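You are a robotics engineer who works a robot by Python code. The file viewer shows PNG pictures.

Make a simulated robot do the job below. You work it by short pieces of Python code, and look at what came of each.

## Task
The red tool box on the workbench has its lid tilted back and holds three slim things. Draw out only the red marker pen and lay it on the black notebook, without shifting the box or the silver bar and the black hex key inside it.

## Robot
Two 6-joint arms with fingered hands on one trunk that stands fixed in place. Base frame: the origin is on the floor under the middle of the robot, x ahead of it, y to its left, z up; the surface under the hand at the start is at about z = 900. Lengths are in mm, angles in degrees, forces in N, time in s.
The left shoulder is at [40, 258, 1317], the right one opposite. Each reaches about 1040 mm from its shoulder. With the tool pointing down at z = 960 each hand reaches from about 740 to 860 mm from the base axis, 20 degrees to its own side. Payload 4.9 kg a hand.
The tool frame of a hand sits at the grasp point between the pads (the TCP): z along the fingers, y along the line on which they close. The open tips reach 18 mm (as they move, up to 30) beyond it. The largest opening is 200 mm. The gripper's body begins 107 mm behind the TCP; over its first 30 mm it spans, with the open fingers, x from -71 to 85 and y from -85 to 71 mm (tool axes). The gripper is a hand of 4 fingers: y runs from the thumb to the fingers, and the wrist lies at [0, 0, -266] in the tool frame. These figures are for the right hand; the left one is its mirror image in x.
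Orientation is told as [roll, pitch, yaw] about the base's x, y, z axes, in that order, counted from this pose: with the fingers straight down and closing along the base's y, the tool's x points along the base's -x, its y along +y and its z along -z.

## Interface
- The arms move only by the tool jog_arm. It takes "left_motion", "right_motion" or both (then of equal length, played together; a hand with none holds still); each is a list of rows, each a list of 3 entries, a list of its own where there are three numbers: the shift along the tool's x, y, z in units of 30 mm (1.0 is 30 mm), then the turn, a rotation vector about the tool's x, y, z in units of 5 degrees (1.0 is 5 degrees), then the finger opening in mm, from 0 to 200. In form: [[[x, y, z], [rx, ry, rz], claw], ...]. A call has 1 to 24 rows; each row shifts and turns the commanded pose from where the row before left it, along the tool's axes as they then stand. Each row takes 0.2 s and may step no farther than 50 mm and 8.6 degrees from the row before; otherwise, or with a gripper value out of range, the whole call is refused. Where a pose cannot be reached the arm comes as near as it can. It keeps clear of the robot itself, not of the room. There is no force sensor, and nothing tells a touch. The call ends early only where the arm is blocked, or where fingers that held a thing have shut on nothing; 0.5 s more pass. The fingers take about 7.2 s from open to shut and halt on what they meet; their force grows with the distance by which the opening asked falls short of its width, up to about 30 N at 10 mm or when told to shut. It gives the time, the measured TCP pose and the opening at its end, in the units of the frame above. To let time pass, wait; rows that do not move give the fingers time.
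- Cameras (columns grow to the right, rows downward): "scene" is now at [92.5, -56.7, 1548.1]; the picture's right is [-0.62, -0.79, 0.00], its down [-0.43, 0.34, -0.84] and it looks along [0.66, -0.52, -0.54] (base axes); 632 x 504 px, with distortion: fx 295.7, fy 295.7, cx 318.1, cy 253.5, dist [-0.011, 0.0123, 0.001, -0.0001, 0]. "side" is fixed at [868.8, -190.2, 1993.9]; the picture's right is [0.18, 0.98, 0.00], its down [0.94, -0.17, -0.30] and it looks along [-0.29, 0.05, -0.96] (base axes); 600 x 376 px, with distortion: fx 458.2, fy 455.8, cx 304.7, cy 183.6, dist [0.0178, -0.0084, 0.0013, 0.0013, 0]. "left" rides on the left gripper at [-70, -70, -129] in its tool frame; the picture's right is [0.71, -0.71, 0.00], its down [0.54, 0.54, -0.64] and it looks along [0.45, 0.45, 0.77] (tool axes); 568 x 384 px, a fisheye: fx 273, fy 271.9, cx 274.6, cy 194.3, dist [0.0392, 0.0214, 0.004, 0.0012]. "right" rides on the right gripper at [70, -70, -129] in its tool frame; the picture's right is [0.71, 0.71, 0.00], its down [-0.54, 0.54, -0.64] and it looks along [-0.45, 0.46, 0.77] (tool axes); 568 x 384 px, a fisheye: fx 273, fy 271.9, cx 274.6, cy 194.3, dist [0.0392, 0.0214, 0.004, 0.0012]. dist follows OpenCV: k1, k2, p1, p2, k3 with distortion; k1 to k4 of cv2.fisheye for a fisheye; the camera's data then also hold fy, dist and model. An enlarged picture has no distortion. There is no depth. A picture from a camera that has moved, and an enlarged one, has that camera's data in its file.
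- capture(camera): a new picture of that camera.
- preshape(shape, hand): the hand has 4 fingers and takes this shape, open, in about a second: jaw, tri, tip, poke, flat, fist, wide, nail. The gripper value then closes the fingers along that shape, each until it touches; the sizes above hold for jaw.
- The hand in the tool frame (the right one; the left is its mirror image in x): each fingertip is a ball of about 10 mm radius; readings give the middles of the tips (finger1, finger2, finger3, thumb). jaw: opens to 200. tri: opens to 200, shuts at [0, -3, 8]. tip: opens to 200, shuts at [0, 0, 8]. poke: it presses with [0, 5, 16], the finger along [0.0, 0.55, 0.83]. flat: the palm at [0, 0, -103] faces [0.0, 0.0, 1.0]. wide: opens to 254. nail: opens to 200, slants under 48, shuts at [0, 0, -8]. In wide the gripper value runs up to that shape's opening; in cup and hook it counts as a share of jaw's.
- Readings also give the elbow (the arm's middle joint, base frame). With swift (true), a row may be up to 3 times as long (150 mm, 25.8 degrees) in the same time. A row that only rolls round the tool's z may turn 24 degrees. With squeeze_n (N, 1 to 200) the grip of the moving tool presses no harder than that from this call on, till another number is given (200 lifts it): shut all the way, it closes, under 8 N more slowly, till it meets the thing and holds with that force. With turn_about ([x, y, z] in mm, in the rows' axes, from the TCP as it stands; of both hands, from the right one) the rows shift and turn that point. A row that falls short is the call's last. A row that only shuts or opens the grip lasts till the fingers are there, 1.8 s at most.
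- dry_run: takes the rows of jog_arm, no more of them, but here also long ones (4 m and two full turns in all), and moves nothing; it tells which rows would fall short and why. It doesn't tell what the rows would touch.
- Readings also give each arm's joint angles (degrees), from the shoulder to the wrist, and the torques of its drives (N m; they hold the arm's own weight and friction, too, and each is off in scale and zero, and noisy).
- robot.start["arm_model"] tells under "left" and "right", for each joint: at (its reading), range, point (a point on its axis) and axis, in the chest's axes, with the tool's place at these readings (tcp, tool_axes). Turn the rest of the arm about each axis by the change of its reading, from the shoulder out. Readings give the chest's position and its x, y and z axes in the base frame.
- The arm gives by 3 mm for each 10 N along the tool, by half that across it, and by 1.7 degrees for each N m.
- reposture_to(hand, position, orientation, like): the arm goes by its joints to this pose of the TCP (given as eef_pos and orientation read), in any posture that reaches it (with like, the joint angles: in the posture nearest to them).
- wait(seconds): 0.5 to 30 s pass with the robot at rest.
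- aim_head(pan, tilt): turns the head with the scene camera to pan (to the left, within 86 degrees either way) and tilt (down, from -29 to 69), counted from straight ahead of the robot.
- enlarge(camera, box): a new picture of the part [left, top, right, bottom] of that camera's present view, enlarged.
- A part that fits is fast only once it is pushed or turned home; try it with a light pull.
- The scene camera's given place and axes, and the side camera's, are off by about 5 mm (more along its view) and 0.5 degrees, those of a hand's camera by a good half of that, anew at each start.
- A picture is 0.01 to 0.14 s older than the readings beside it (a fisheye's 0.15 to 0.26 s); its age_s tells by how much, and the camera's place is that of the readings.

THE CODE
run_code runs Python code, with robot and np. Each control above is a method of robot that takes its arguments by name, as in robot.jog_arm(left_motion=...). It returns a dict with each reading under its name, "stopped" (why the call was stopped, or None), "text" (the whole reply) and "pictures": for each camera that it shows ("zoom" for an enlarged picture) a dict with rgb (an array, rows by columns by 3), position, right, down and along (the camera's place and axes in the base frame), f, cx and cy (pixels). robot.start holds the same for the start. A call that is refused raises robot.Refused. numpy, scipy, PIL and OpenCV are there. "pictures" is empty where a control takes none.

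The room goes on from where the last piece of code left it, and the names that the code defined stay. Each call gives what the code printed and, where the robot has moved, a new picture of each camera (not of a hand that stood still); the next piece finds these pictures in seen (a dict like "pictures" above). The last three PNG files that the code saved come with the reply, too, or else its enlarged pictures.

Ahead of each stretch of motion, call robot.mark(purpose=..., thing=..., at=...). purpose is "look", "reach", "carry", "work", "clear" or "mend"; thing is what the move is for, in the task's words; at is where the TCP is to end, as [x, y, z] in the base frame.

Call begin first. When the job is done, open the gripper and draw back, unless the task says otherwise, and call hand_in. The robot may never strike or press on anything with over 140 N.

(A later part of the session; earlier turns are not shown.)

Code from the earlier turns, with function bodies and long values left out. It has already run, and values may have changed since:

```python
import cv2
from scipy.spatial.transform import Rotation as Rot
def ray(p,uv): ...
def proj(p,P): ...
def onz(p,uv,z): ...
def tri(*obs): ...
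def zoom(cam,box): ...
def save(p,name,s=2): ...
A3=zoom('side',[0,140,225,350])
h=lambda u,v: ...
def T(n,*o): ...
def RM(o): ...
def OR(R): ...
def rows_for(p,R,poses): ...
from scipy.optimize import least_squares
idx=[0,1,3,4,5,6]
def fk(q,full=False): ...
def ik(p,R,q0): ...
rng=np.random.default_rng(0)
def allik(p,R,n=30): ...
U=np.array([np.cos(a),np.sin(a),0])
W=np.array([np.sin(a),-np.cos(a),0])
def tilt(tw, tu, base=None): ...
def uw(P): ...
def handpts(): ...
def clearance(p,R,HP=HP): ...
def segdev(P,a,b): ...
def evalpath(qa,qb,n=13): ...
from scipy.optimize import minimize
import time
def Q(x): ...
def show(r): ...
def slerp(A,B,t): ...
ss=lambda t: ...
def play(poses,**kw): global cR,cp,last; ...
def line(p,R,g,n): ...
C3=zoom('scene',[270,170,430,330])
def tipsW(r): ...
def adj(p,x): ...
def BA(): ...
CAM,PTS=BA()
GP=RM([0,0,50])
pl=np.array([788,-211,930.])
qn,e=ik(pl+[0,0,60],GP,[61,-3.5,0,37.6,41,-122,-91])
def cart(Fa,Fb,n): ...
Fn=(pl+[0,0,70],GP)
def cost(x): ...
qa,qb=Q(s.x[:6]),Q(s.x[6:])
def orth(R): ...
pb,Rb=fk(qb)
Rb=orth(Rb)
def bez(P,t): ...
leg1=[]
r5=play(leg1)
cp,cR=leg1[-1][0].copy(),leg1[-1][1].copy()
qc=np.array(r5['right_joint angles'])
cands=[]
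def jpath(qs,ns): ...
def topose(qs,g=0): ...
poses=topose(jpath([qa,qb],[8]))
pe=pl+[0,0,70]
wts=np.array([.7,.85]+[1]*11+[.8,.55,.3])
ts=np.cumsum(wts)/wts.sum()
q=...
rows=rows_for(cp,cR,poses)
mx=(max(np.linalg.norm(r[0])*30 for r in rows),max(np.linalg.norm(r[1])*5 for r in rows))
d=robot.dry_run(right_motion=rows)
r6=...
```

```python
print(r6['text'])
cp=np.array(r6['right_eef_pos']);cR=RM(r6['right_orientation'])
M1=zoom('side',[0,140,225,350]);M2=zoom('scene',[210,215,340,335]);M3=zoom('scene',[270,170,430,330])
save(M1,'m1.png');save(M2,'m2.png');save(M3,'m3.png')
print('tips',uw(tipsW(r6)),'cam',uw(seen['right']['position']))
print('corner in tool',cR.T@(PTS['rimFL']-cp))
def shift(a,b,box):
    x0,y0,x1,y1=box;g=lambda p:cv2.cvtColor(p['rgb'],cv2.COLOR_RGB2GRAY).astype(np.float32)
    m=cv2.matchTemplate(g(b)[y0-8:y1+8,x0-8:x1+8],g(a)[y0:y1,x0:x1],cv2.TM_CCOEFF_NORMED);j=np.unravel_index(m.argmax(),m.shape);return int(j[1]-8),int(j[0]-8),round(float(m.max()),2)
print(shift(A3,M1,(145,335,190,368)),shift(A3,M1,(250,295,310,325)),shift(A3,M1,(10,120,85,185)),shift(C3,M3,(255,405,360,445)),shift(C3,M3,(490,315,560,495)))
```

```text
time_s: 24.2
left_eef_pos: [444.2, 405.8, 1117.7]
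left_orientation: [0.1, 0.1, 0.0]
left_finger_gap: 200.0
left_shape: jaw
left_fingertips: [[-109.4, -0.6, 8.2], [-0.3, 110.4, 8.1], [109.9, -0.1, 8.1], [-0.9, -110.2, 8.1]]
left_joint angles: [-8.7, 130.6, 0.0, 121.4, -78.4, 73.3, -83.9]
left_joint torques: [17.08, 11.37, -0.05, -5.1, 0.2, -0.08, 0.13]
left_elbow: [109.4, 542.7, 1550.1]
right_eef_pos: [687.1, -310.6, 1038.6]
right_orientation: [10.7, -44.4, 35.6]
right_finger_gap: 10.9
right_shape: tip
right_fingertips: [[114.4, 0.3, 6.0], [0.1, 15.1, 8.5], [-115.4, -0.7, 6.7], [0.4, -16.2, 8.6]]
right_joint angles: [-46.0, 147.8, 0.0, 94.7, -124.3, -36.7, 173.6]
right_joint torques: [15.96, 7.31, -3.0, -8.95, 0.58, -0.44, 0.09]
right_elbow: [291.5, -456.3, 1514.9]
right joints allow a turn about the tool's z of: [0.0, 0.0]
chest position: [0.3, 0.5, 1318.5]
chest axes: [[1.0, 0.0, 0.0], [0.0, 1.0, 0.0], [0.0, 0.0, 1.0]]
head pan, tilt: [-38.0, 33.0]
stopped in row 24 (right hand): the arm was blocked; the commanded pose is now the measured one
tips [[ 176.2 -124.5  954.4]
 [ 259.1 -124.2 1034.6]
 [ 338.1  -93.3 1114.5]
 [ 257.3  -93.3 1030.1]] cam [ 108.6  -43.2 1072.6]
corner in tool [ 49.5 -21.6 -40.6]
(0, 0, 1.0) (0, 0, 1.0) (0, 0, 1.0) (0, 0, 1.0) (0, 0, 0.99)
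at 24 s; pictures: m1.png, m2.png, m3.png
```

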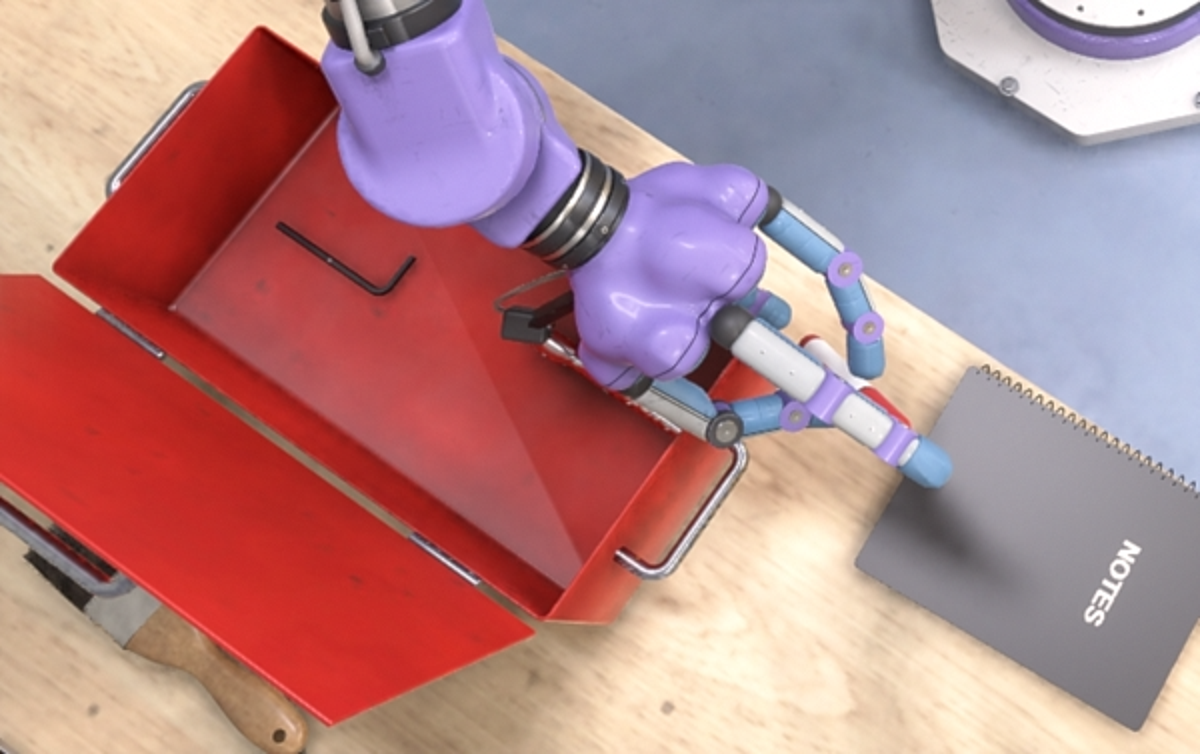

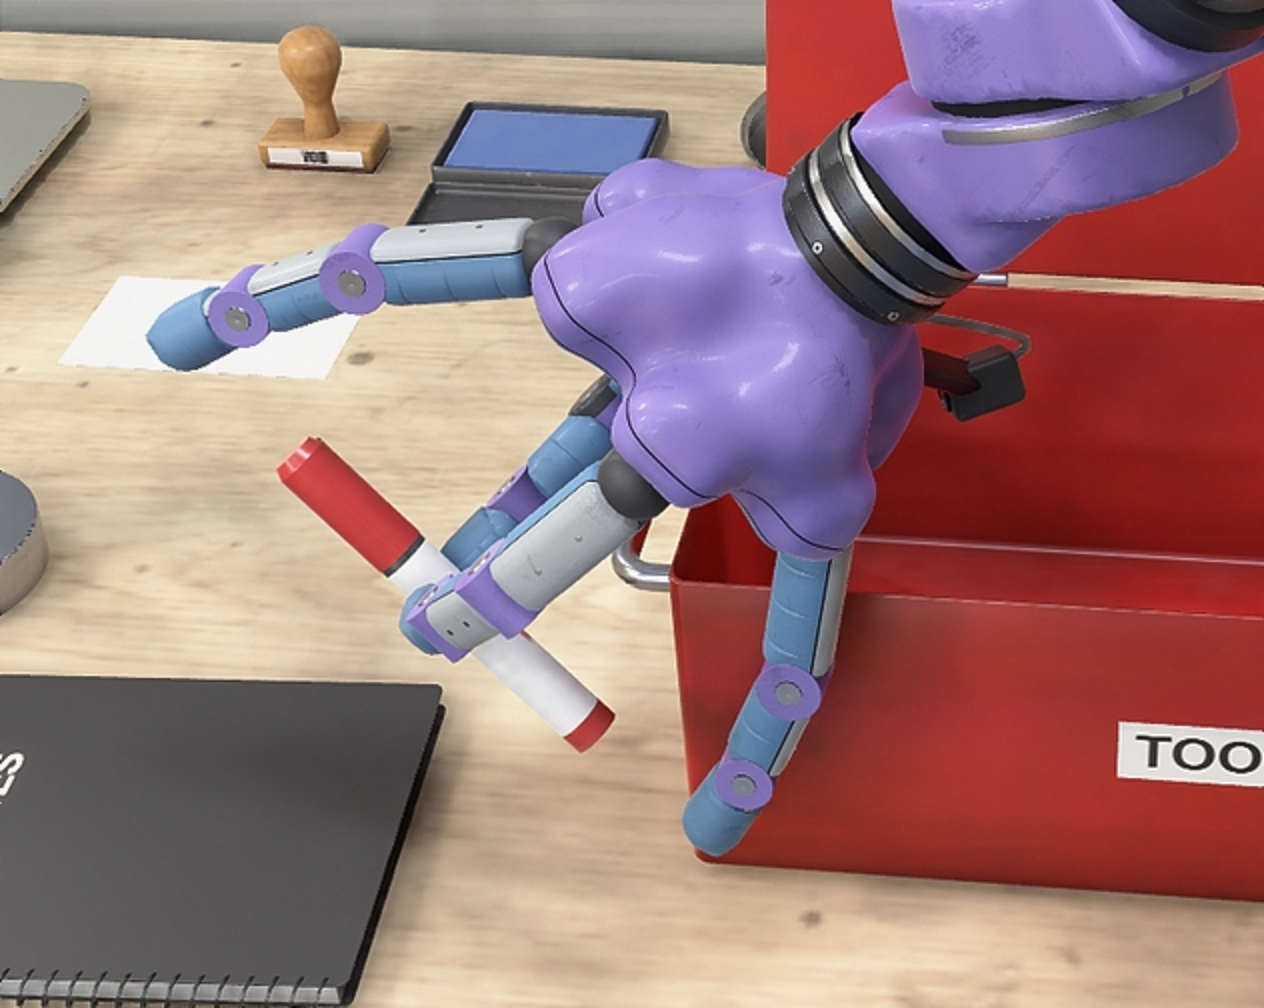

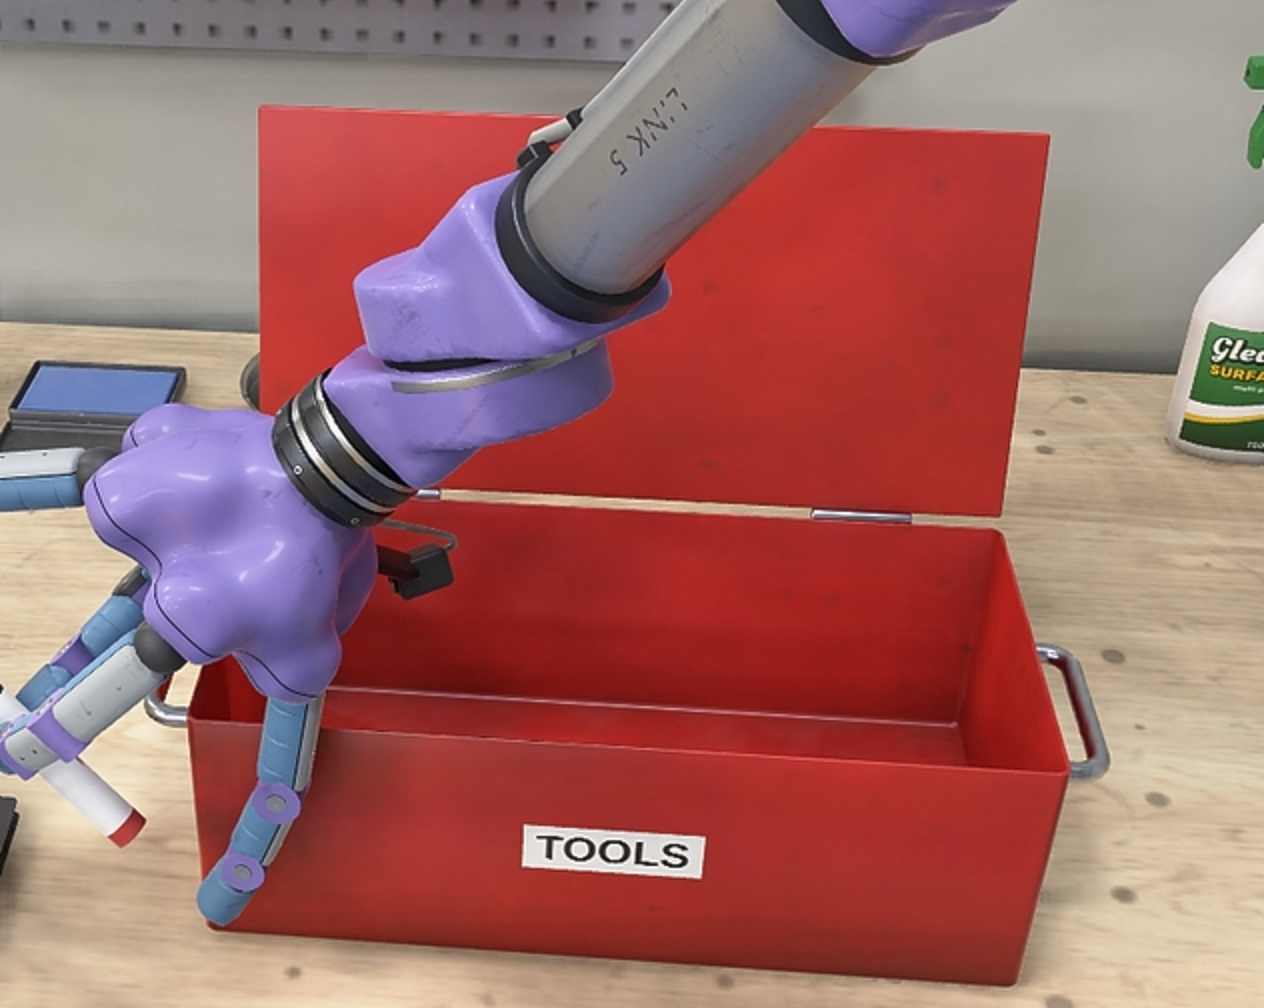

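```python
def poly(P,r,n=4):
    P=np.array(P,float);return [list(P[i]+(P[i+1]-P[i])*t)+[r] for i in range(len(P)-1) for t in np.linspace(0,1,n)]
SP=[]
for s_ in (1,-1):
    SP+=poly([[s_*55,0,-103],[s_*97,0,-52],[s_*113,0,-17],[s_*115,0,6]],14)+poly([[0,s_*55,-103],[0,s_*52,-40],[0,s_*20,-14],[0,s_*15,8]],14)
SP+=poly([[-66,0,9],[69,0,9]],10,8)+[[70,-70,-133,20]]+[[45*np.cos(t),45*np.sin(t),-125,28] for t in np.arange(8)*np.pi/4]+[[0,0,-200,40],[0,0,-266,70]]
SP=np.array(SP)
def clr(p,R,HP=None):
    X=uw(p+SP[:,:3]@R.T)
    def bx(lo,hi): return np.linalg.norm(np.maximum(0,np.maximum(np.array(lo)-X,X-np.array(hi))),axis=1)
    a0=np.array([98,1032.]);a1=np.array([151,1218.]);v=a1-a0
    t=np.clip((X[:,1:]-a0)@v/(v@v),0,1)
    d2=np.hypot(np.linalg.norm(X[:,1:]-a0-t[:,None]*v,axis=1),np.maximum(0,np.abs(X[:,0])-193))
    d=np.min([bx([-187,-93,880],[190,95,1031]),bx([188,-55,985],[228,55,1015]),d2,400-X[:,1],bx([500,-20,880],[800,200,1020])],0)
    return (d-SP[:,3]).min()
clearance=clr
qc=np.array(r6['right_joint angles']);print('now',clr(cp,cR),fk(qc)[0],cp)
def jl(q): return np.sum(np.maximum(0,np.abs(q[6])-160)**2)
out=[]
for yaw,q7 in ((50,-40),(-130,130)):
    Fn=(pl+[0,0,70],RM([0,0,yaw]))
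    def cost(x):
        qa,qb=Q(x[:6]),Q(x[6:])
        a=evalpath(qa,qb,9);o=evalpath(qc,qa,7);b=cart(a['F'][-1],Fn,5)
        return o['L']+a['L']+b['L']+1.5*(o['A']+a['A']+b['A'])+.5*max(0,a['dev']-110)**2+.5*max(0,a['sink']-5)**2+.5*sum(max(0,90-c)**2 for c in a['cl'])+.5*sum(max(0,45-c)**2 for c in b['cl'])+5*sum(max(0,14+3*i-c)**2 for i,c in enumerate(o['cl'][1:]))
    for x0 in ([-20,135,110,-80,-35,130, 20,40,110,60,-60,q7],[-20,135,110,-120,-35,160, 25,25,110,40,-55,q7+20]):
        s=minimize(cost,x0,method='SLSQP',bounds=[(-60,100),(115,141),(40,120),(-150,150),(-120,-28),(-160,162),(-60,100),(-10,48),(40,118),(-150,150),(-140,-55),(-160,160)],options=dict(maxiter=150,eps=.01))
        qa,qb=Q(s.x[:6]),Q(s.x[6:]);print(yaw,s.fun,qa,qb);out.append((s.fun,yaw,qa,qb))
_,yaw,qa,qb=min(out,key=lambda o:o[0]);Fn=(pl+[0,0,70],RM([0,0,yaw]))
for e_ in (evalpath(qc,qa),evalpath(qa,qb)):
    print([(k,round(e_[k])) for k in ('L','A','dev','sink')])
    for f,c in list(zip(e_['F'],e_['cl'])): print('  ',uw(f[0]),f[1][:,2]*100,round(c))
```

```text
now 8.838824283161387 [ 687.3 -310.8 1039.1] [ 687.1 -310.6 1038.6]
50 1067.2848221816978 [-20.6 115.    0.  120.  -16.  -28.   99.4] [ 14.8  46.1   0.  118.   49.  -55.  -14.3]
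50 1013.1316656790275 [ -19.   117.8    0.   120.  -140.7  -28.   162. ] [ -20.1   48.     0.   118.  -150.   -55.   153.8]
-130 1204.455899633681 [-25.7 115.    0.  116.4 -39.5 -45.9 102.4] [  0.7  48.    0.  118.  -38.4 -55.   52.9]
-130 1953.4535152927367 [  12.2  115.     0.    87.7 -122.9  -41.9  162. ] [  16.3   48.     0.    93.1 -143.4  -55.   144.9]
[('L', 200), ('A', 27), ('dev', 20), ('sink', 0)]
   [ 252.3 -108.5 1039.1] [ 45.2  55.  -70.2] 9
   [ 245.3 -113.3 1049.9] [ 46.4  56.4 -68.3] 14
   [ 239.6 -119.3 1060.5] [ 47.6  57.8 -66.3] 22
   [ 235.2 -126.6 1071.3] [ 48.7  59.4 -64. ] 28
   [ 231.9 -135.1 1082.2] [ 49.7  61.1 -61.6] 37
   [ 229.7 -144.7 1093.3] [ 50.6  62.9 -59. ] 46
   [ 228.6 -155.2 1104.8] [ 51.4  64.8 -56.1] 56
   [ 228.5 -166.8 1116.7] [ 52.1  66.8 -53.1] 67
   [ 229.1 -179.2 1129.1] [ 52.7  68.8 -49.9] 77
   [ 230.5 -192.5 1142. ] [ 53.   70.9 -46.5] 86
   [ 232.4 -206.6 1155.6] [ 53.3  73.  -42.9] 97
   [ 234.8 -221.4 1169.8] [ 53.3  75.  -39.1] 109
   [ 237.4 -237.1 1184.7] [ 53.1  77.1 -35.2] 122
[('L', 94), ('A', 62), ('dev', 8), ('sink', 0)]
   [ 237.4 -237.1 1184.7] [ 53.1  77.1 -35.2] 122
   [ 232.8 -240.2 1188.4] [ 53.2  80.3 -27. ] 114
   [ 227.7 -243.  1192.1] [ 53.3  82.6 -18.4] 106
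   [ 222.1 -245.7 1195.7] [53.5 83.9 -9.7] 100
   [ 216.1 -248.3 1199.1] [53.7 84.4 -0.8] 94
   [ 209.5 -250.8 1202.2] [53.8 83.9  8.2] 91
   [ 202.6 -253.3 1205. ] [53.9 82.5 17. ] 89
   [ 195.4 -255.9 1207.4] [54.  80.2 25.7] 88
   [ 187.9 -258.6 1209.4] [53.9 77.  34.1] 84
   [ 180.2 -261.5 1211. ] [53.7 73.1 42.2] 83
   [ 172.5 -264.6 1212.1] [53.3 68.4 49.8] 86
   [ 164.7 -268.1 1212.7] [52.7 63.  57. ] 93
   [ 157.  -271.8 1213. ] [52.  57.1 63.6] 104
at 24 s; pictures: none, as the robot has not moved
```

```python
Fn=(pl+[0,0,70],GP)
def cost(x):
    qa,qb=Q(x[:6]),Q(x[6:])
    a=evalpath(qa,qb,9);o=cart((cp,cR),a['F'][0],7);b=cart(a['F'][-1],Fn,5)
    return o['L']+a['L']+b['L']+1.5*(o['A']+a['A']+b['A'])+.5*max(0,a['dev']-100)**2+.5*max(0,a['sink']-5)**2+.5*sum(max(0,95-c)**2 for c in a['cl'])+.5*sum(max(0,45-c)**2 for c in b['cl'])+5*sum(max(0,20+6*i-c)**2 for i,c in enumerate(o['cl'][1:]))
out=[]
for x0 in ([-20.6,115,120,-16,-28,99,14.8,46,118,49,-55,-14],[-20,135,110,-60,-35,130, 20,35,110,50,-60,-10],[-15,138,115,-100,-35,150, 20,30,115,50,-60,-10]):
    s=minimize(cost,x0,method='SLSQP',bounds=[(-60,100),(115,141),(40,120),(-150,150),(-120,-28),(-160,162),(-60,100),(-10,48),(40,118),(20,150),(-140,-55),(-160,160)],options=dict(maxiter=150,eps=.01))
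    qa,qb=Q(s.x[:6]),Q(s.x[6:]);print(s.fun,qa,qb);out.append((s.fun,qa,qb))
_,qa,qb=min(out,key=lambda o:o[0])
e_=evalpath(qa,qb);print([(k,round(e_[k])) for k in ('L','A','dev','sink')])
for f,c in list(zip(e_['F'],e_['cl']))[::2]: print('  ',uw(f[0]),f[1][:,2]*100,round(c))
for q,A,B in ((qc,(cp,cR),fk(qa)),(qb,fk(qb),Fn)):
    c_=cart(A,B,11);print(c_['L'],c_['A'])
    for f,c in zip(c_['F'],c_['cl']):
        q,e=ik(*f,q);print(uw(f[0]),round(c),q,round(e,1))
```

```text
1033.1514584240356 [-20.  141.    0.  120.   26.6 -28.   93.9] [ 15.8  48.    0.  118.   53.9 -55.  -20.8]
537.759215604201 [ -14.   115.     0.   120.   135.8  -28.  -108.6] [ 16.4  48.    0.  117.6 100.8 -90.5 -72.5]
1049.9525959026862 [-21.8 123.5   0.  120.   -6.4 -28.  103.4] [ 15.6  40.5   0.  118.   33.6 -55.   -4.9]
[('L', 78), ('A', 10), ('dev', 14), ('sink', 1)]
   [ 172.9 -186.  1113.9] [ 50.3  47.9 -71.9] 95
   [ 163.8 -188.8 1118.4] [ 49.1  52.  -69.9] 98
   [ 160.6 -190.2 1118.6] [ 48.6  54.6 -68.3] 100
   [ 164.6 -190.2 1116.2] [ 48.9  55.8 -67. ] 99
   [ 176.6 -189.  1113.7] [ 50.1  55.9 -66.1] 95
   [ 196.1 -187.6 1113.7] [ 52.   55.  -65.4] 95
   [ 222.3 -187.1 1118.2] [ 54.4  53.3 -64.7] 98
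133.8715132417831 5.222453498751327
[ 252.3 -108.8 1038.6] 9 [ -45.8  147.     0.    95.3 -123.8  -36.3  172. ] 4.0
[ 244.4 -116.5 1046.1] 18 [ -43.5  145.9    0.    98.  -126.2  -33.7  172. ] 3.3
[ 236.4 -124.2 1053.7] 28 [ -40.9  143.9    0.   101.  -129.2  -30.8  172. ] 5.1
[ 228.5 -132.  1061.2] 34 [ -38.4  141.8    0.   103.9 -132.3  -27.9  172. ] 8.1
[ 220.6 -139.7 1068.7] 40 [ -36.   139.7    0.   106.7 -135.4  -24.8  172. ] 12.3
[ 212.6 -147.4 1076.2] 47 [ -33.9  137.7    0.   109.3 -138.2  -21.7  172. ] 17.7
[ 204.7 -155.1 1083.8] 54 [ -32.   136.1    0.   111.7 -140.7  -18.7  172. ] 24.2
[ 196.7 -162.8 1091.3] 63 [ -30.3  134.8    0.   113.9 -142.7  -15.9  172. ] 31.6
[ 188.8 -170.6 1098.8] 73 [ -28.8  134.     0.   116.1 -144.2  -13.   172. ] 39.5
[ 180.9 -178.3 1106.3] 84 [ -27.2  133.7    0.   118.3 -145.4  -10.2  172. ] 47.8
[ 172.9 -186.  1113.9] 95 [ -25.7  133.8    0.   120.6 -146.    -7.2  172. ] 56.1
224.05940017130584 51.352044034267074
[ 222.3 -187.1 1118.2] 98 [ 16.4  48.    0.  117.6 100.8 -90.5 -72.5] 0.0
[ 239.5 -178.8 1106.4] 88 [  23.    36.4    0.   113.3   99.6 -108.6  -68.2] 0.0
[ 256.7 -170.6 1094.6] 77 [  28.3   27.5    0.   108.5   98.4 -122.8  -65. ] 0.0
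[ 273.8 -162.4 1082.7] 66 [  32.8   20.5    0.   103.1   96.8 -134.1  -62.8] 0.0
[ 291.  -154.2 1070.9] 55 [  36.9   14.7    0.    97.3   94.4 -142.8  -61.5] 0.0
[ 308.2 -146.  1059.1] 45 [  40.8   10.     0.    90.8   90.7 -148.7  -61.8] 0.0
[ 325.3 -137.8 1047.3] 39 [  44.7    6.1    0.    83.5   85.  -151.5  -64. ] 0.0
[ 342.5 -129.6 1035.5] 39 [  48.8    2.8    0.    75.2   77.3 -150.9  -68.4] 0.0
[ 359.7 -121.3 1023.6] 47 [  53.4    0.2    0.    65.7   68.  -147.4  -74.3] 0.0
[ 376.9 -113.1 1011.8] 50 [  58.9   -2.     0.    53.9   57.7 -141.2  -81.1] 0.0
[ 394.  -104.9 1000. ] 52 [  66.7   -3.8    0.    37.5   46.4 -131.4  -89. ] 0.0
at 24 s; pictures: none, as the robot has not moved
```

```python
qc0,_=ik(cp,cR,qc);qc0=qc.copy()
def cost(x):
    qa,qb=Q(x[:6]),Q(x[6:])
    a=evalpath(qa,qb,9);o=evalpath(qc0,qa,7);b=cart(a['F'][-1],Fn,5)
    return o['L']+a['L']+b['L']+1.5*(o['A']+a['A']+b['A'])+.5*max(0,a['dev']-110)**2+.5*max(0,a['sink']-15)**2+.5*sum(max(0,90-c)**2 for c in a['cl'])+.5*sum(max(0,45-c)**2 for c in b['cl'])+5*sum(max(0,20+6*i-c)**2 for i,c in enumerate(o['cl'][1:]))
out=[]
for x0,b5,b7 in (([-20.6,120,115,-16,-28,99,14.8,46,115,49,-55,-14],(-150,60),(0,162)),([-30,135,110,-100,-30,155, 20,30,110,40,-60,-10],(-150,-80),(150,168))):
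    s=minimize(cost,x0,method='SLSQP',bounds=[(-60,100),(118,141),(40,118),b5,(-120,-26),b7,(-60,100),(-10,45),(40,116),(20,150),(-140,-55),(-160,160)],options=dict(maxiter=150,eps=.01))
    qa,qb=Q(s.x[:6]),Q(s.x[6:]);print(s.fun,qa,qb);out.append((s.fun,qa,qb))
    for e_ in (evalpath(qc0,qa),evalpath(qa,qb)):
        print([(k,round(e_[k])) for k in ('L','A','dev','sink')])
        for f,c in list(zip(e_['F'],e_['cl']))[::2]: print('  ',uw(f[0]),f[1][:,2]*100,round(c))
```

```text
1192.1708015650327 [-19.4 141.    0.  118.   21.7 -26.   98.1] [ 17.4  45.    0.  116.   57.5 -55.  -31.5]
[('L', 288), ('A', 91), ('dev', 74), ('sink', 0)]
   [ 252.3 -108.5 1039.1] [ 45.2  55.  -70.2] 9
   [ 284.3  -89.7 1104.7] [ 63.4  55.6 -53.7] 19
   [ 293.   -62.4 1161.6] [ 78.4  47.2 -40.2] 58
   [ 282.   -35.8 1202.3] [ 88.5  33.4 -32.4] 94
   [ 258.1  -18.7 1223.8] [ 93.1  18.3 -31.5] 116
   [ 229.8  -17.3 1227.4] [ 92.7   5.9 -36.9] 106
   [ 204.6  -35.  1218.6] [ 88.5  -0.9 -46.6] 98
[('L', 276), ('A', 39), ('dev', 110), ('sink', 0)]
   [ 204.6  -35.  1218.6] [ 88.5  -0.9 -46.6] 98
   [ 163.7    0.5 1248.3] [ 92.7  -5.3 -37.1] 104
   [ 131.4   22.5 1254.9] [ 94.5  -8.7 -31.4] 101
   [ 119.5   30.1 1244.4] [ 95.3  -8.7 -29.1] 92
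   [ 135.1   22.3 1227.7] [ 95.8  -3.7 -28.3] 89
   [ 178.8   -2.3 1218.3] [ 96.2   6.9 -26.4] 87
   [ 244.4  -45.3 1228.5] [ 95.2  22.3 -20.8] 111
1318.7999716768559 [-26.6 118.    0.  118.  -80.  -26.  153.3] [ 18.4  36.2   0.  116.   20.  -55.    9.9]
[('L', 133), ('A', 58), ('dev', 14), ('sink', 0)]
   [ 252.3 -108.5 1039.1] [ 45.2  55.  -70.2] 9
   [ 249.3 -107.3 1063.2] [ 53.6  57.8 -61.6] 23
   [ 245.8 -107.4 1086.3] [ 61.1  58.8 -53. ] 29
   [ 242.2 -109.8 1108. ] [ 67.7  58.4 -44.7] 32
   [ 238.9 -114.9 1128.1] [ 73.1  57.3 -37.1] 42
   [ 236.6 -123.6 1146.8] [ 77.3  55.8 -30.3] 62
   [ 235.7 -136.1 1164.5] [ 80.3  54.4 -24.2] 89
[('L', 416), ('A', 82), ('dev', 111), ('sink', 0)]
   [ 235.7 -136.1 1164.5] [ 80.3  54.4 -24.2] 89
   [ 207.6  -74.1 1247.9] [92.3 38.3  4. ] 98
   [ 160.9  -18.3 1301.1] [96.2 14.5 23.3] 123
   [ 117.8   24.8 1316.4] [95.2 -9.8 29.1] 122
   [ 102.6   49.4 1300.7] [ 93.9 -26.2  22.4] 100
   [ 131.1   49.4 1274.6] [ 95.3 -28.8   9.1] 86
   [ 202.7   18.3 1265.1] [ 98.8 -15.6  -1.9] 112
at 24 s; pictures: none, as the robot has not moved
```

```python
def ikpos(p,q):
    q=q.copy()
    for _ in range(30):
        a=fk(q)[0]
        if np.linalg.norm(a-p)<.02: break
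        J=np.stack([(fk(q+.01*np.eye(7)[j])[0]-a)/.01 for j in (0,1,3)],1)
        q[[0,1,3]]+=np.clip(J.T@np.linalg.solve(J@J.T+.01*np.eye(3),p-a),-5,5)
    return q
def cost(x):
    qa,qb=Q(x[:6]),Q(x[6:])
    a=evalpath(qa,qb,7);F=[fk(qc0+(qa-qc0)*t)[1] for t in np.linspace(0,1,4)]
    oA=sum(np.degrees(Rot.from_matrix(F[i].T@F[i+1]).magnitude()) for i in range(3))
    b=cart(a['F'][-1],Fn,2)
    return np.linalg.norm(a['F'][0][0]-cp)+a['L']+b['L']+1.2*(oA+a['A']+b['A'])+a['dev']+.1*sum(max(0,100-c)**2 for c in a['cl'])
bd=np.array([(-60,20),(116,141),(70,120),(-130,60),(-80,-26),(0,165),(-10,50),(10,55),(70,120),(15,120),(-110,-45),(-90,90)],float)
out=[];t0=time.time()
while time.time()-t0<40:
    x0=np.clip(np.array([-20,122,118,-10,-28,90,12,50,118,45,-50,-10])+rng.normal(0,1,12)*[8,8,3,35,5,35,8,8,3,20,8,25],bd[:,0],bd[:,1])
    s=minimize(cost,x0,method='SLSQP',bounds=bd,options=dict(maxiter=80,eps=.01,ftol=.01));out.append((s.fun,Q(s.x[:6]),Q(s.x[6:])))
out.sort(key=lambda o:o[0])
for o in out[:5]: print(o)
_,qa,qb=out[0]
e_=evalpath(qa,qb);print([(k,round(e_[k])) for k in ('L','A','dev','sink')])
for f,c in list(zip(e_['F'],e_['cl']))[::2]: print('  ',uw(f[0]),f[1][:,2]*100,round(c))
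```

```text
(np.float64(826.2811859221665), array([ -9.5, 116. ,   0. , 120. ,  60. , -26. ,  32.1]), array([  8.4,  55. ,   0. , 120. ,  61.6, -45. , -10. ]))
(np.float64(826.2827962447845), array([ -9.5, 116. ,   0. , 120. ,  60. , -26. ,  32.1]), array([  8.5,  55. ,   0. , 120. ,  61.7, -45. , -10.1]))
(np.float64(826.2834479894275), array([ -9.5, 116. ,   0. , 120. ,  60. , -26. ,  32.2]), array([  8.5,  55. ,   0. , 120. ,  61.7, -45. , -10.3]))
(np.float64(826.2837148782371), array([ -9.5, 116. ,   0. , 120. ,  60. , -26. ,  32.1]), array([  8.4,  55. ,   0. , 120. ,  61.6, -45. , -10. ]))
(np.float64(826.2840346448983), array([ -9.5, 116. ,   0. , 120. ,  60. , -26. ,  32.2]), array([  8.4,  55. ,   0. , 120. ,  61.8, -45. , -10.2]))
[('L', 90), ('A', 22), ('dev', 8), ('sink', 6)]
   [ 163.6  -53.9 1196.5] [ 83.7  10.4 -53.8] 99
   [ 160.   -48.8 1196.9] [ 86.2  12.9 -49. ] 96
   [ 162.   -47.6 1195. ] [ 88.3  15.7 -44.3] 95
   [ 170.4  -50.5 1192.5] [ 89.9  18.8 -39.5] 95
   [ 185.2  -57.4 1191. ] [ 91.2  22.4 -34.5] 101
   [ 206.2  -68.5 1192.1] [ 91.9  26.4 -29.2] 108
   [ 232.6  -84.  1197.4] [ 92.2  30.9 -23.5] 110
at 24 s; pictures: none, as the robot has not moved
```

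```python
def cost(x):
    qa,qb=Q(x[:6]),Q(x[6:])
    a=evalpath(qa,qb,7);F=[fk(qc0+(qa-qc0)*t)[1] for t in np.linspace(0,1,6)]
    oA=sum(np.degrees(Rot.from_matrix(F[i].T@F[i+1]).magnitude()) for i in range(5))
    b=cart(a['F'][-1],Fn,2)
    return np.linalg.norm(a['F'][0][0]-cp)+a['L']+b['L']+1.2*(oA+a['A']+b['A'])+a['dev']+.1*sum(max(0,135-c)**2 for c in a['cl'])
bd[3]=(-130,95);bd[4]=(-80,-28);bd[5]=(-100,165);bd[2]=(70,116);bd[8]=(70,116);bd[7]=(10,48)
s=minimize(cost,np.clip(np.r_[qa[idx],qb[idx]],bd[:,0],bd[:,1]),method='SLSQP',bounds=bd,options=dict(maxiter=120,eps=.01,ftol=.01))
qa,qb=Q(s.x[:6]),Q(s.x[6:]);print(s.fun,qa,qb)
e_=evalpath(qa,qb);print([(k,round(e_[k])) for k in ('L','A','dev','sink')])
for f,c in list(zip(e_['F'],e_['cl']))[::2]: print('  ',uw(f[0]),f[1][:,2]*100,round(c))
pa=fk(qa)[0];n=24;leg=[];q=qc0.copy();off=cp-fk(qc0)[0];Roff=cR@orth(fk(qc0)[1]).T
for i in range(1,n+1):
    t=i/n;sp=ss(t**.8);sw=ss(t)*.5+.5*t**1.3
    p=bez([cp,cp+[0,0,45]-45*W,pa],sp)
    q[4:]=qc0[4:]+(qa[4:]-qc0[4:])*sw;q=ikpos(p-off*(1-t),q)
    R=slerp(Roff,np.eye(3),t)@orth(fk(q)[1]);leg.append((p,R,0));print(uw(p),round(clr(p,R)),q)
rows=rows_for(cp,cR,leg);print(max(np.linalg.norm(r[0])*30 for r in rows),max(np.linalg.norm(r[1])*5 for r in rows))
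print(robot.dry_run(right_motion=rows)['text'])
```

```text
944.8284083139328 [ -1.1 116.    0.  116.   95.  -28.  -86.8] [ 32.8  48.    0.  116.   82.2 -92.  -90. ]
[('L', 114), ('A', 9), ('dev', 26), ('sink', 3)]
   [ 158.   -51.2 1262.5] [ 81.6  16.8 -55.3] 135
   [ 141.3  -42.  1263.3] [ 82.6  15.8 -54. ] 135
   [ 135.5  -37.8 1261.3] [ 83.4  15.7 -52.9] 131
   [ 140.8  -38.3 1259.4] [ 83.9  16.6 -51.9] 130
   [ 156.5  -43.5 1260.3] [ 84.2  18.2 -50.8] 131
   [ 181.1  -53.9 1266.5] [ 84.4  20.5 -49.6] 137
   [ 212.3  -70.1 1279.7] [ 84.5  23.1 -48.3] 151
[ 252.3 -110.3 1040.2] 11 [ -45.8  146.9    0.    95.5 -122.   -36.6  170.9]
[ 252.  -113.  1043.6] 15 [ -45.4  145.4    0.    96.9 -117.8  -36.4  165.9]
[ 251.5 -116.  1048.3] 13 [ -44.8  143.3    0.    98.8 -112.2  -36.2  159.3]
[ 250.4 -118.7 1054.3] 10 [ -44.   140.9    0.   101.2 -105.5  -36.   151.3]
[ 248.6 -120.8 1061.6] 8 [-43.  138.2   0.  103.9 -97.7 -35.6 142.1]
[ 246.2 -122.1 1070.2] 8 [-41.8 135.4   0.  107.  -89.1 -35.3 131.8]
[ 243.  -122.5 1080. ] 11 [-40.3 132.7   0.  110.2 -79.7 -34.9 120.6]
[ 239.1 -121.8 1091. ] 17 [-38.4 130.    0.  113.4 -69.6 -34.5 108.6]
[ 234.5 -120.  1103. ] 27 [-36.1 127.5   0.  116.6 -59.  -34.1  96. ]
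[ 229.2 -117.2 1115.9] 22 [-33.4 125.2   0.  119.5 -47.9 -33.7  82.9]
[ 223.4 -113.4 1129.4] 14 [-30.4 123.2   0.  122.  -36.5 -33.2  69.4]
[ 217.1 -108.7 1143.5] 5 [-27.  121.5   0.  124.  -24.9 -32.8  55.6]
[ 210.5 -103.3 1157.9] 7 [-23.5 120.1   0.  125.5 -13.2 -32.3  41.7]
[ 203.7  -97.3 1172.2] 20 [-19.9 119.    0.  126.4  -1.5 -31.8  27.8]
[ 196.8  -91.  1186.4] 37 [-16.5 118.4   0.  126.7  10.2 -31.4  13.9]
[ 190.1  -84.5 1200.1] 55 [-13.3 118.5   0.  126.5  21.6 -30.9   0.3]
[ 183.6  -78.1 1213. ] 75 [-11.  121.2   0.  125.8  32.8 -30.5 -13. ]
[ 177.5  -71.9 1225. ] 102 [-10.2 129.2   0.  124.7  43.7 -30.  -25.8]
[ 172.   -66.2 1235.7] 130 [-10.1 137.3   0.  123.3  54.  -29.6 -38.1]
[ 167.2  -61.1 1244.9] 148 [-10.  142.5   0.  121.8  63.7 -29.2 -49.7]
[ 163.3  -57.  1252.4] 146 [ -9.7 145.2   0.  120.1  72.8 -28.9 -60.4]
[ 160.4  -53.8 1257.9] 144 [ -9.3 146.1   0.  118.6  81.1 -28.6 -70.3]
[ 158.6  -51.9 1261.4] 142 [ -9.  146.    0.  117.2  88.5 -28.3 -79.1]
[ 158.   -51.2 1262.5] 141 [ -8.9 145.8   0.  116.   95.  -28.  -86.8]
16.990656329041506 11.605901464372826
every row is in reach
right fingertips at the last pose, as now bent (base frame): [[626.0, -523.0, 1232.0], [661.0, -413.0, 1247.0], [710.0, -316.0, 1285.0], [679.0, -426.0, 1269.0]]
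at 24 s; pictures: scene, side
```

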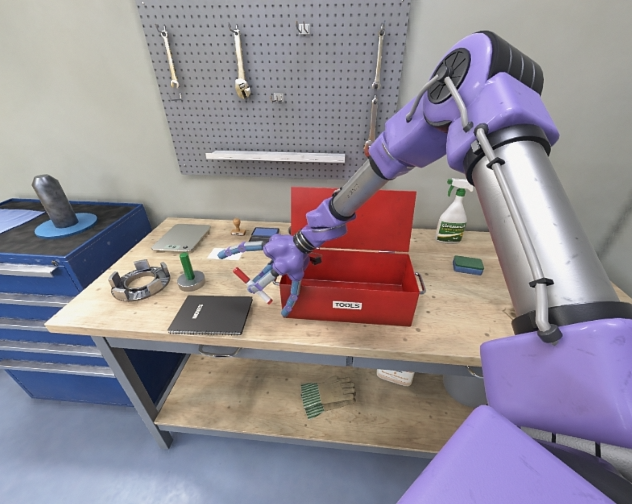

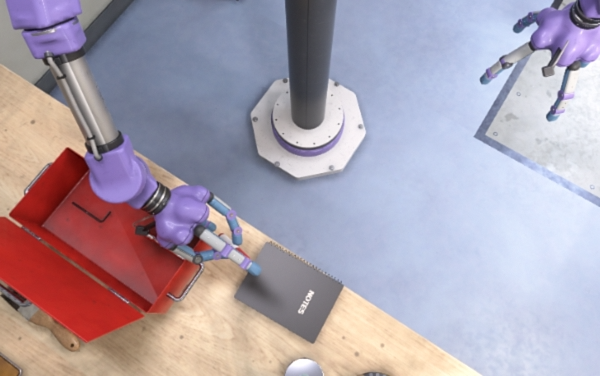

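```python
def dR(A,B): return cv2.Rodrigues(A.T@B)[0].ravel()*180/np.pi
TS=np.linspace(0,1,17)
def unpack(x): 
    C=[qc0]+[Q(x[6*i:6*i+6]) for i in range(4)];return C,Q(x[24:])
def resid(x):
    C,qb=unpack(x);qs=[bez(C,t) for t in TS];F=[fk(q) for q in qs];r=[]
    for i in range(1,len(qs)):
        q=qs[i]
        r+=list(F[i][0]-F[i-1][0])+list(2*dR(F[i-1][1],F[i][1]))+list(.5*(q-qs[i-1]))
        r+=[2*max(0,min(125,9+11*i)-clr(*F[i])),5*max(0,116-q[1]),5*max(0,q[1]-max(141,147-i)),5*max(0,q[5]+26),5*max(0,q[6]-(172-2*i)),3*max(0,q[3]-120)]
    Fb=[fk(C[-1]+(qb-C[-1])*t) for t in np.linspace(0,1,7)]
    for i in range(1,7): r+=list(Fb[i][0]-Fb[i-1][0])+list(2*dR(Fb[i-1][1],Fb[i][1]))+[2*max(0,125-clr(*Fb[i]))]
    r+=list((Fn[0]-Fb[-1][0])/4)+list(2*dR(Fb[-1][1],Fn[1])/4)
    r+=[5*max(0,qb[1]-48),5*max(0,qb[5]+55),3*max(0,qb[3]-116)]
    return np.array(r)
qa0=np.array([-9.5,118,0,118,70,-28,20.])
x0=np.r_[np.concatenate([(qc0+(qa0-qc0)*t)[idx] for t in (.25,.5,.75,1)]),[15,48,116,70,-60,-20]]
x0[:6]=[-30,135,102,-118,-36,165]
t0=time.time();s=least_squares(resid,x0,max_nfev=45);print(time.time()-t0,s.cost)
C,qb=unpack(s.x);qa=C[-1];Rp=cR
for t in np.linspace(0,1,25):
    q=bez(C,t);p,R=fk(q);print(uw(p),round(clr(p,R)),q,round(np.linalg.norm(dR(Rp,R)),1));Rp=R
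e_=evalpath(qa,qb);print(qb,[(k,round(e_[k])) for k in ('L','A','dev','sink')])
for f,c in list(zip(e_['F'],e_['cl']))[::2]: print('  ',uw(f[0]),f[1][:,2]*100,round(c))
```

```text
3.857879400253296 8330.986798379783
[ 252.3 -108.5 1039.1] 9 [ -46.   147.8    0.    94.7 -124.3  -36.7  173.6] 0.1
[ 254.2 -107.6 1054. ] 17 [ -43.6  146.1    0.    97.7 -119.7  -33.5  170. ] 5.0
[ 256.7 -108.2 1067.7] 27 [ -41.6  144.6    0.   100.4 -114.   -31.   166.2] 5.0
[ 259.2 -109.7 1080.4] 37 [ -39.8  143.4    0.   102.9 -107.4  -29.1  162.3] 5.1
[ 261.4 -111.4 1092.1] 42 [ -38.2  142.4    0.   105.2 -100.1  -27.7  158.2] 5.2
[ 262.9 -112.8 1103. ] 46 [-36.7 141.4   0.  107.4 -92.3 -26.7 153.9] 5.2
[ 263.6 -113.5 1113.4] 51 [-35.3 140.5   0.  109.5 -84.1 -26.1 149.6] 5.2
[ 263.2 -113.4 1123.1] 58 [-33.9 139.5   0.  111.5 -75.8 -25.7 145.1] 5.1
[ 261.6 -112.5 1132.4] 66 [-32.5 138.6   0.  113.3 -67.3 -25.5 140.5] 5.0
[ 258.9 -110.9 1141.2] 75 [-31.  137.6   0.  115.1 -58.7 -25.5 135.7] 4.8
[ 254.9 -108.7 1149.5] 84 [-29.5 136.4   0.  116.8 -50.2 -25.5 130.8] 4.6
[ 249.8 -106.2 1157.2] 93 [-27.9 135.2   0.  118.4 -41.7 -25.5 125.5] 4.4
[ 243.8 -103.7 1164.4] 102 [-26.2 133.9   0.  119.9 -33.2 -25.6 120. ] 4.1
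[ 237.1 -101.4 1171.1] 108 [-24.5 132.4   0.  121.2 -24.8 -25.6 114.1] 3.7
[ 229.9  -99.4 1177.1] 113 [-22.6 130.8   0.  122.5 -16.3 -25.6 107.7] 3.4
[ 222.5  -97.9 1182.6] 118 [-20.6 129.1   0.  123.6  -7.7 -25.6 100.7] 3.0
[ 215.2  -97.  1187.4] 121 [-18.6 127.4   0.  124.5   1.2 -25.5  93.1] 2.6
[ 208.1  -96.7 1191.6] 123 [-16.5 125.5   0.  125.2  10.4 -25.4  84.7] 2.2
[ 201.4  -96.9 1194.9] 126 [-14.5 123.6   0.  125.7  20.1 -25.2  75.4] 1.9
[ 195.3  -97.9 1197.4] 129 [-12.4 121.8   0.  125.9  30.5 -25.1  65. ] 1.8
[ 189.8  -99.5 1199.1] 132 [-10.4 119.9   0.  125.7  41.9 -24.9  53.5] 1.9
[ 185.1 -102.  1200.2] 135 [ -8.5 118.2   0.  125.2  54.4 -24.9  40.6] 2.3
[ 181.6 -105.6 1201.1] 139 [ -6.9 116.6   0.  124.3  68.3 -25.   26.2] 2.9
[ 179.7 -110.6 1202.9] 144 [ -5.4 115.3   0.  122.8  83.9 -25.3  10.2] 3.6
[ 179.9 -116.7 1207.6] 148 [ -4.3 114.2   0.  120.8 101.5 -25.8  -7.8] 4.4
[ 18.   49.4   0.  119.8  82.3 -76.4 -20.9] [('L', 92), ('A', 17), ('dev', 21), ('sink', 1)]
   [ 179.9 -116.7 1207.6] [ 73.5  30.3 -60.7] 148
   [ 171.7 -110.6 1203.1] [ 74.5  31.4 -58.9] 144
   [ 170.6 -107.3 1196.7] [ 75.5  32.6 -56.9] 137
   [ 176.8 -106.8 1189.9] [ 76.4  33.9 -54.9] 128
   [ 190.2 -109.5 1184.3] [ 77.1  35.3 -53. ] 123
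   [ 210.2 -115.8 1181.2] [ 77.7  36.8 -51.1] 123
   [ 235.9 -126.1 1182.1] [ 78.   38.5 -49.3] 125
at 24 s; pictures: none, as the robot has not moved
```

```python
wts=np.array([.6,.9]+[1.15]*12+[1.1,1.05,1,1,.9,.85,.75,.65,.5,.3]);ts=np.cumsum(wts)/wts.sum()
leg=[]
for t in ts:
    p,R=fk(bez(C,t));leg.append((p+off,Roff@orth(R),0))
rows=rows_for(cp,cR,leg);d=robot.dry_run(right_motion=rows);print(d['text'])
if d['text'].startswith('every row'):
    robot.mark(purpose='mend',thing='red marker pen',at=[float(v) for v in leg[-1][0]])
    r7=play(leg);print(qa)
    E7=zoom('right',[205,95,365,255]);save(E7,'e7.png')
```

```text
every row is in reach
right fingertips at the last pose, as now bent (base frame): [[564.0, -279.0, 1156.0], [641.0, -345.0, 1213.0], [707.0, -432.0, 1251.0], [632.0, -366.0, 1192.0]]
None t 29.5
  right_eef_pos [632.0, -356.9, 1208.3]
  right_orientation [48.4, -24.6, -47.4]
  right_finger_gap 10.7
  right_fingertips [[114.4, 0.3, 6.0], [0.1, 15.1, 8.5], [-115.4, -0.7, 6.7], [0.4, -16.2, 8.6]]
  right_joint angles [-4.0, 113.6, 0.0, 121.0, 100.5, -26.1, -7.1]
  right_joint torques [8.08, 14.25, -3.29, -5.77, -0.07, 0.84, 0.11]
  cmd [ 631.1 -357.2 1207.1] [ 48.2 -24.5 -47.1]
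[ -4.3 114.2   0.  120.8 101.5 -25.8  -7.8]
at 30 s; pictures: scene, right, side, e7.png
```

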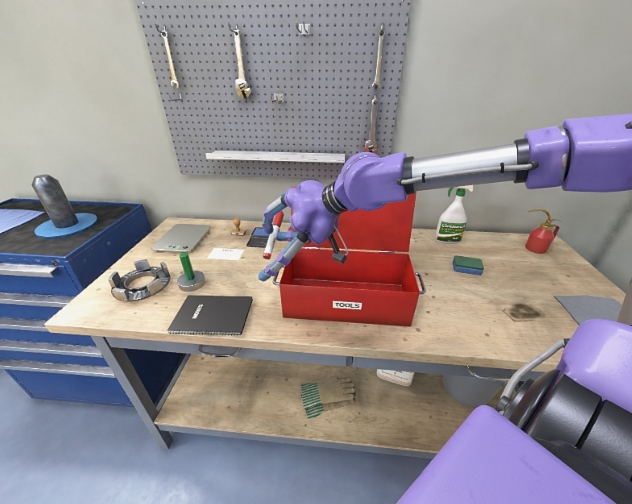

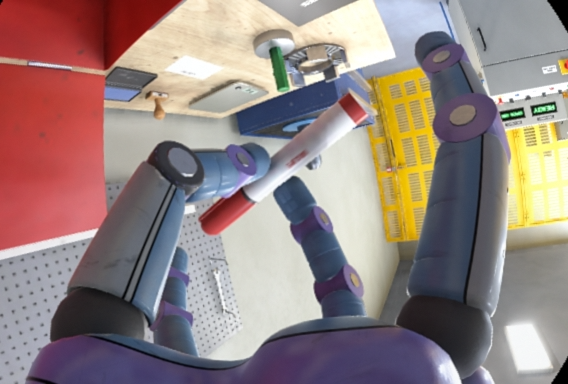

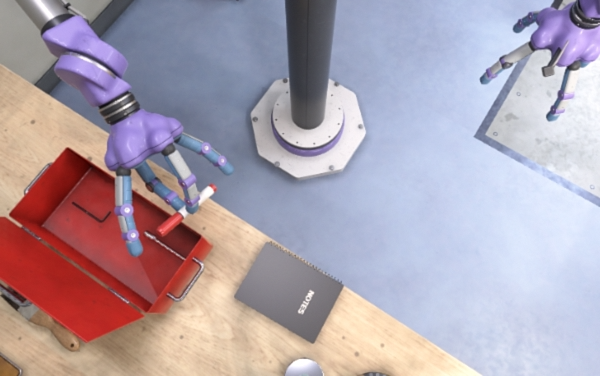

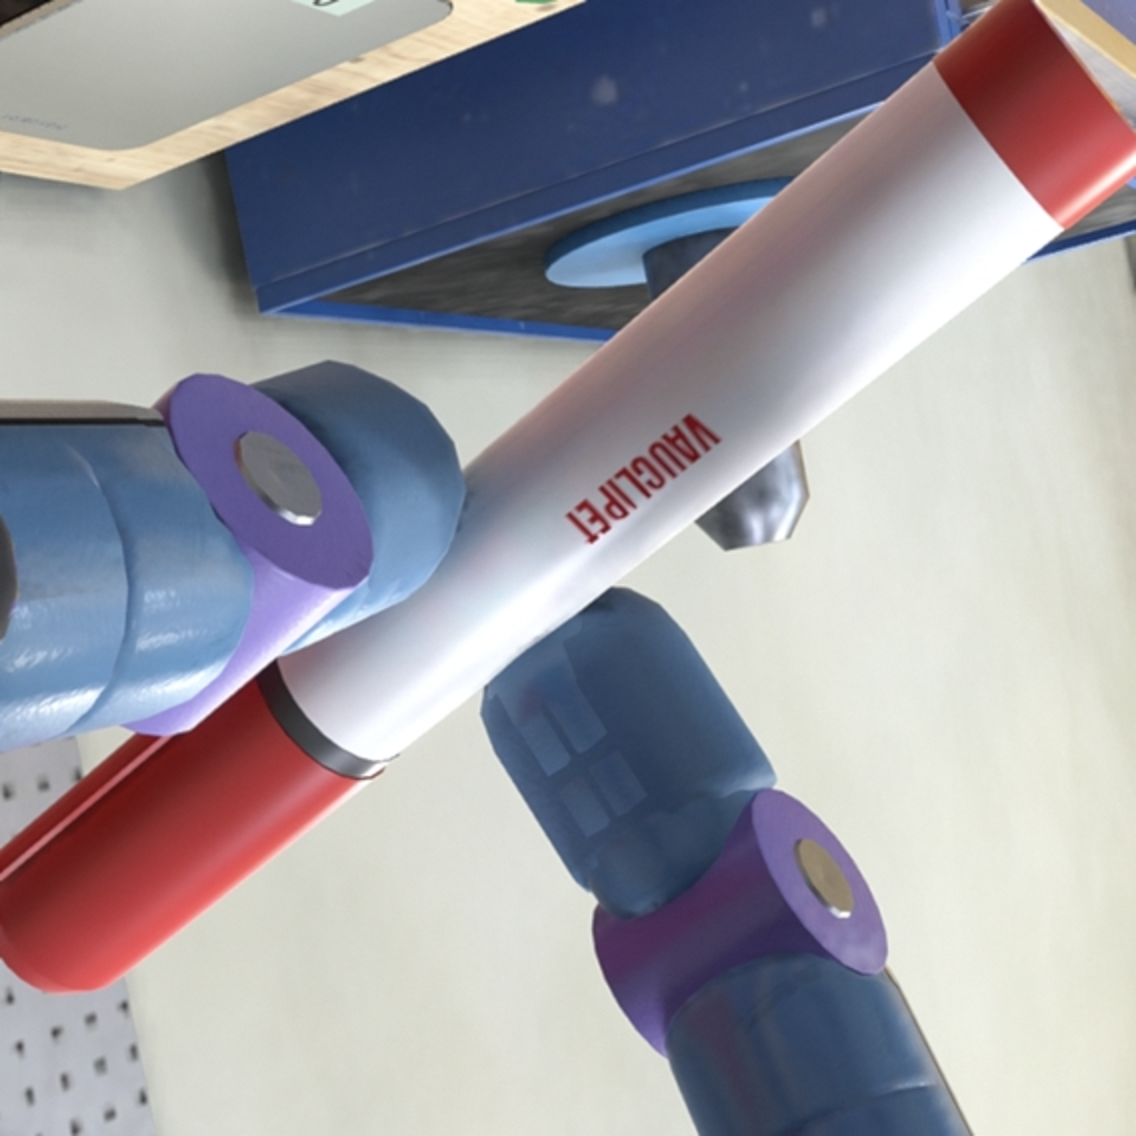

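```python
qc=np.array(r7['right_joint angles'])
goals=[qb,np.array([24,42,0,114,82,-88,-27.]),np.array([31,35,0,112,82,-98,-32.]),np.array([28,50,0,112,85,-85,-25.]),np.array([12,65,0,119,86,-62,-17.])]
r8=None
for g in goals:
    e_=evalpath(qc,g,21);p,R=fk(g);R=orth(R)
    print(g,uw(p),[(k,round(e_[k])) for k in ('L','A','dev','sink')],round(min(e_['cl'])))
    if min(e_['cl'])<80 or e_['dev']>120: continue
    try:
        robot.mark(purpose='carry',thing='red marker pen',at=[788,-211,930])
        r8=robot.reposture_to(hand='right',position=[float(v) for v in p],orientation=[float(v) for v in OR(R)],like=[float(v) for v in g])
        show(r8);cp,cR=p.copy(),R.copy();print(cp,OR(cR));break
    except robot.Refused as ex: print('refused',ex)
```

```text
[ 18.   49.4   0.  119.8  82.3 -76.4 -20.9] [ 235.9 -126.1 1182.1] [('L', 92), ('A', 16), ('dev', 21), ('sink', 1)] 122
None t 31.6
  right_eef_pos [664.2, -311.0, 1182.0]
  right_orientation [51.8, -36.7, -38.9]
  right_finger_gap 10.0
  right_fingertips [[114.4, 0.3, 6.0], [0.4, 14.4, 8.9], [-115.4, -0.7, 6.7], [-0.1, -15.1, 8.5]]
  right_joint angles [-19.1, 130.9, 0.0, 119.9, 128.6, 7.9, -57.4]
  right_joint torques [10.53, 11.1, -2.81, -7.29, 0.02, 0.99, 0.08]
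[ 663.3 -310.4 1182.1] [ 52.  -36.8 -38.7]
at 32 s; pictures: scene, right, side
```

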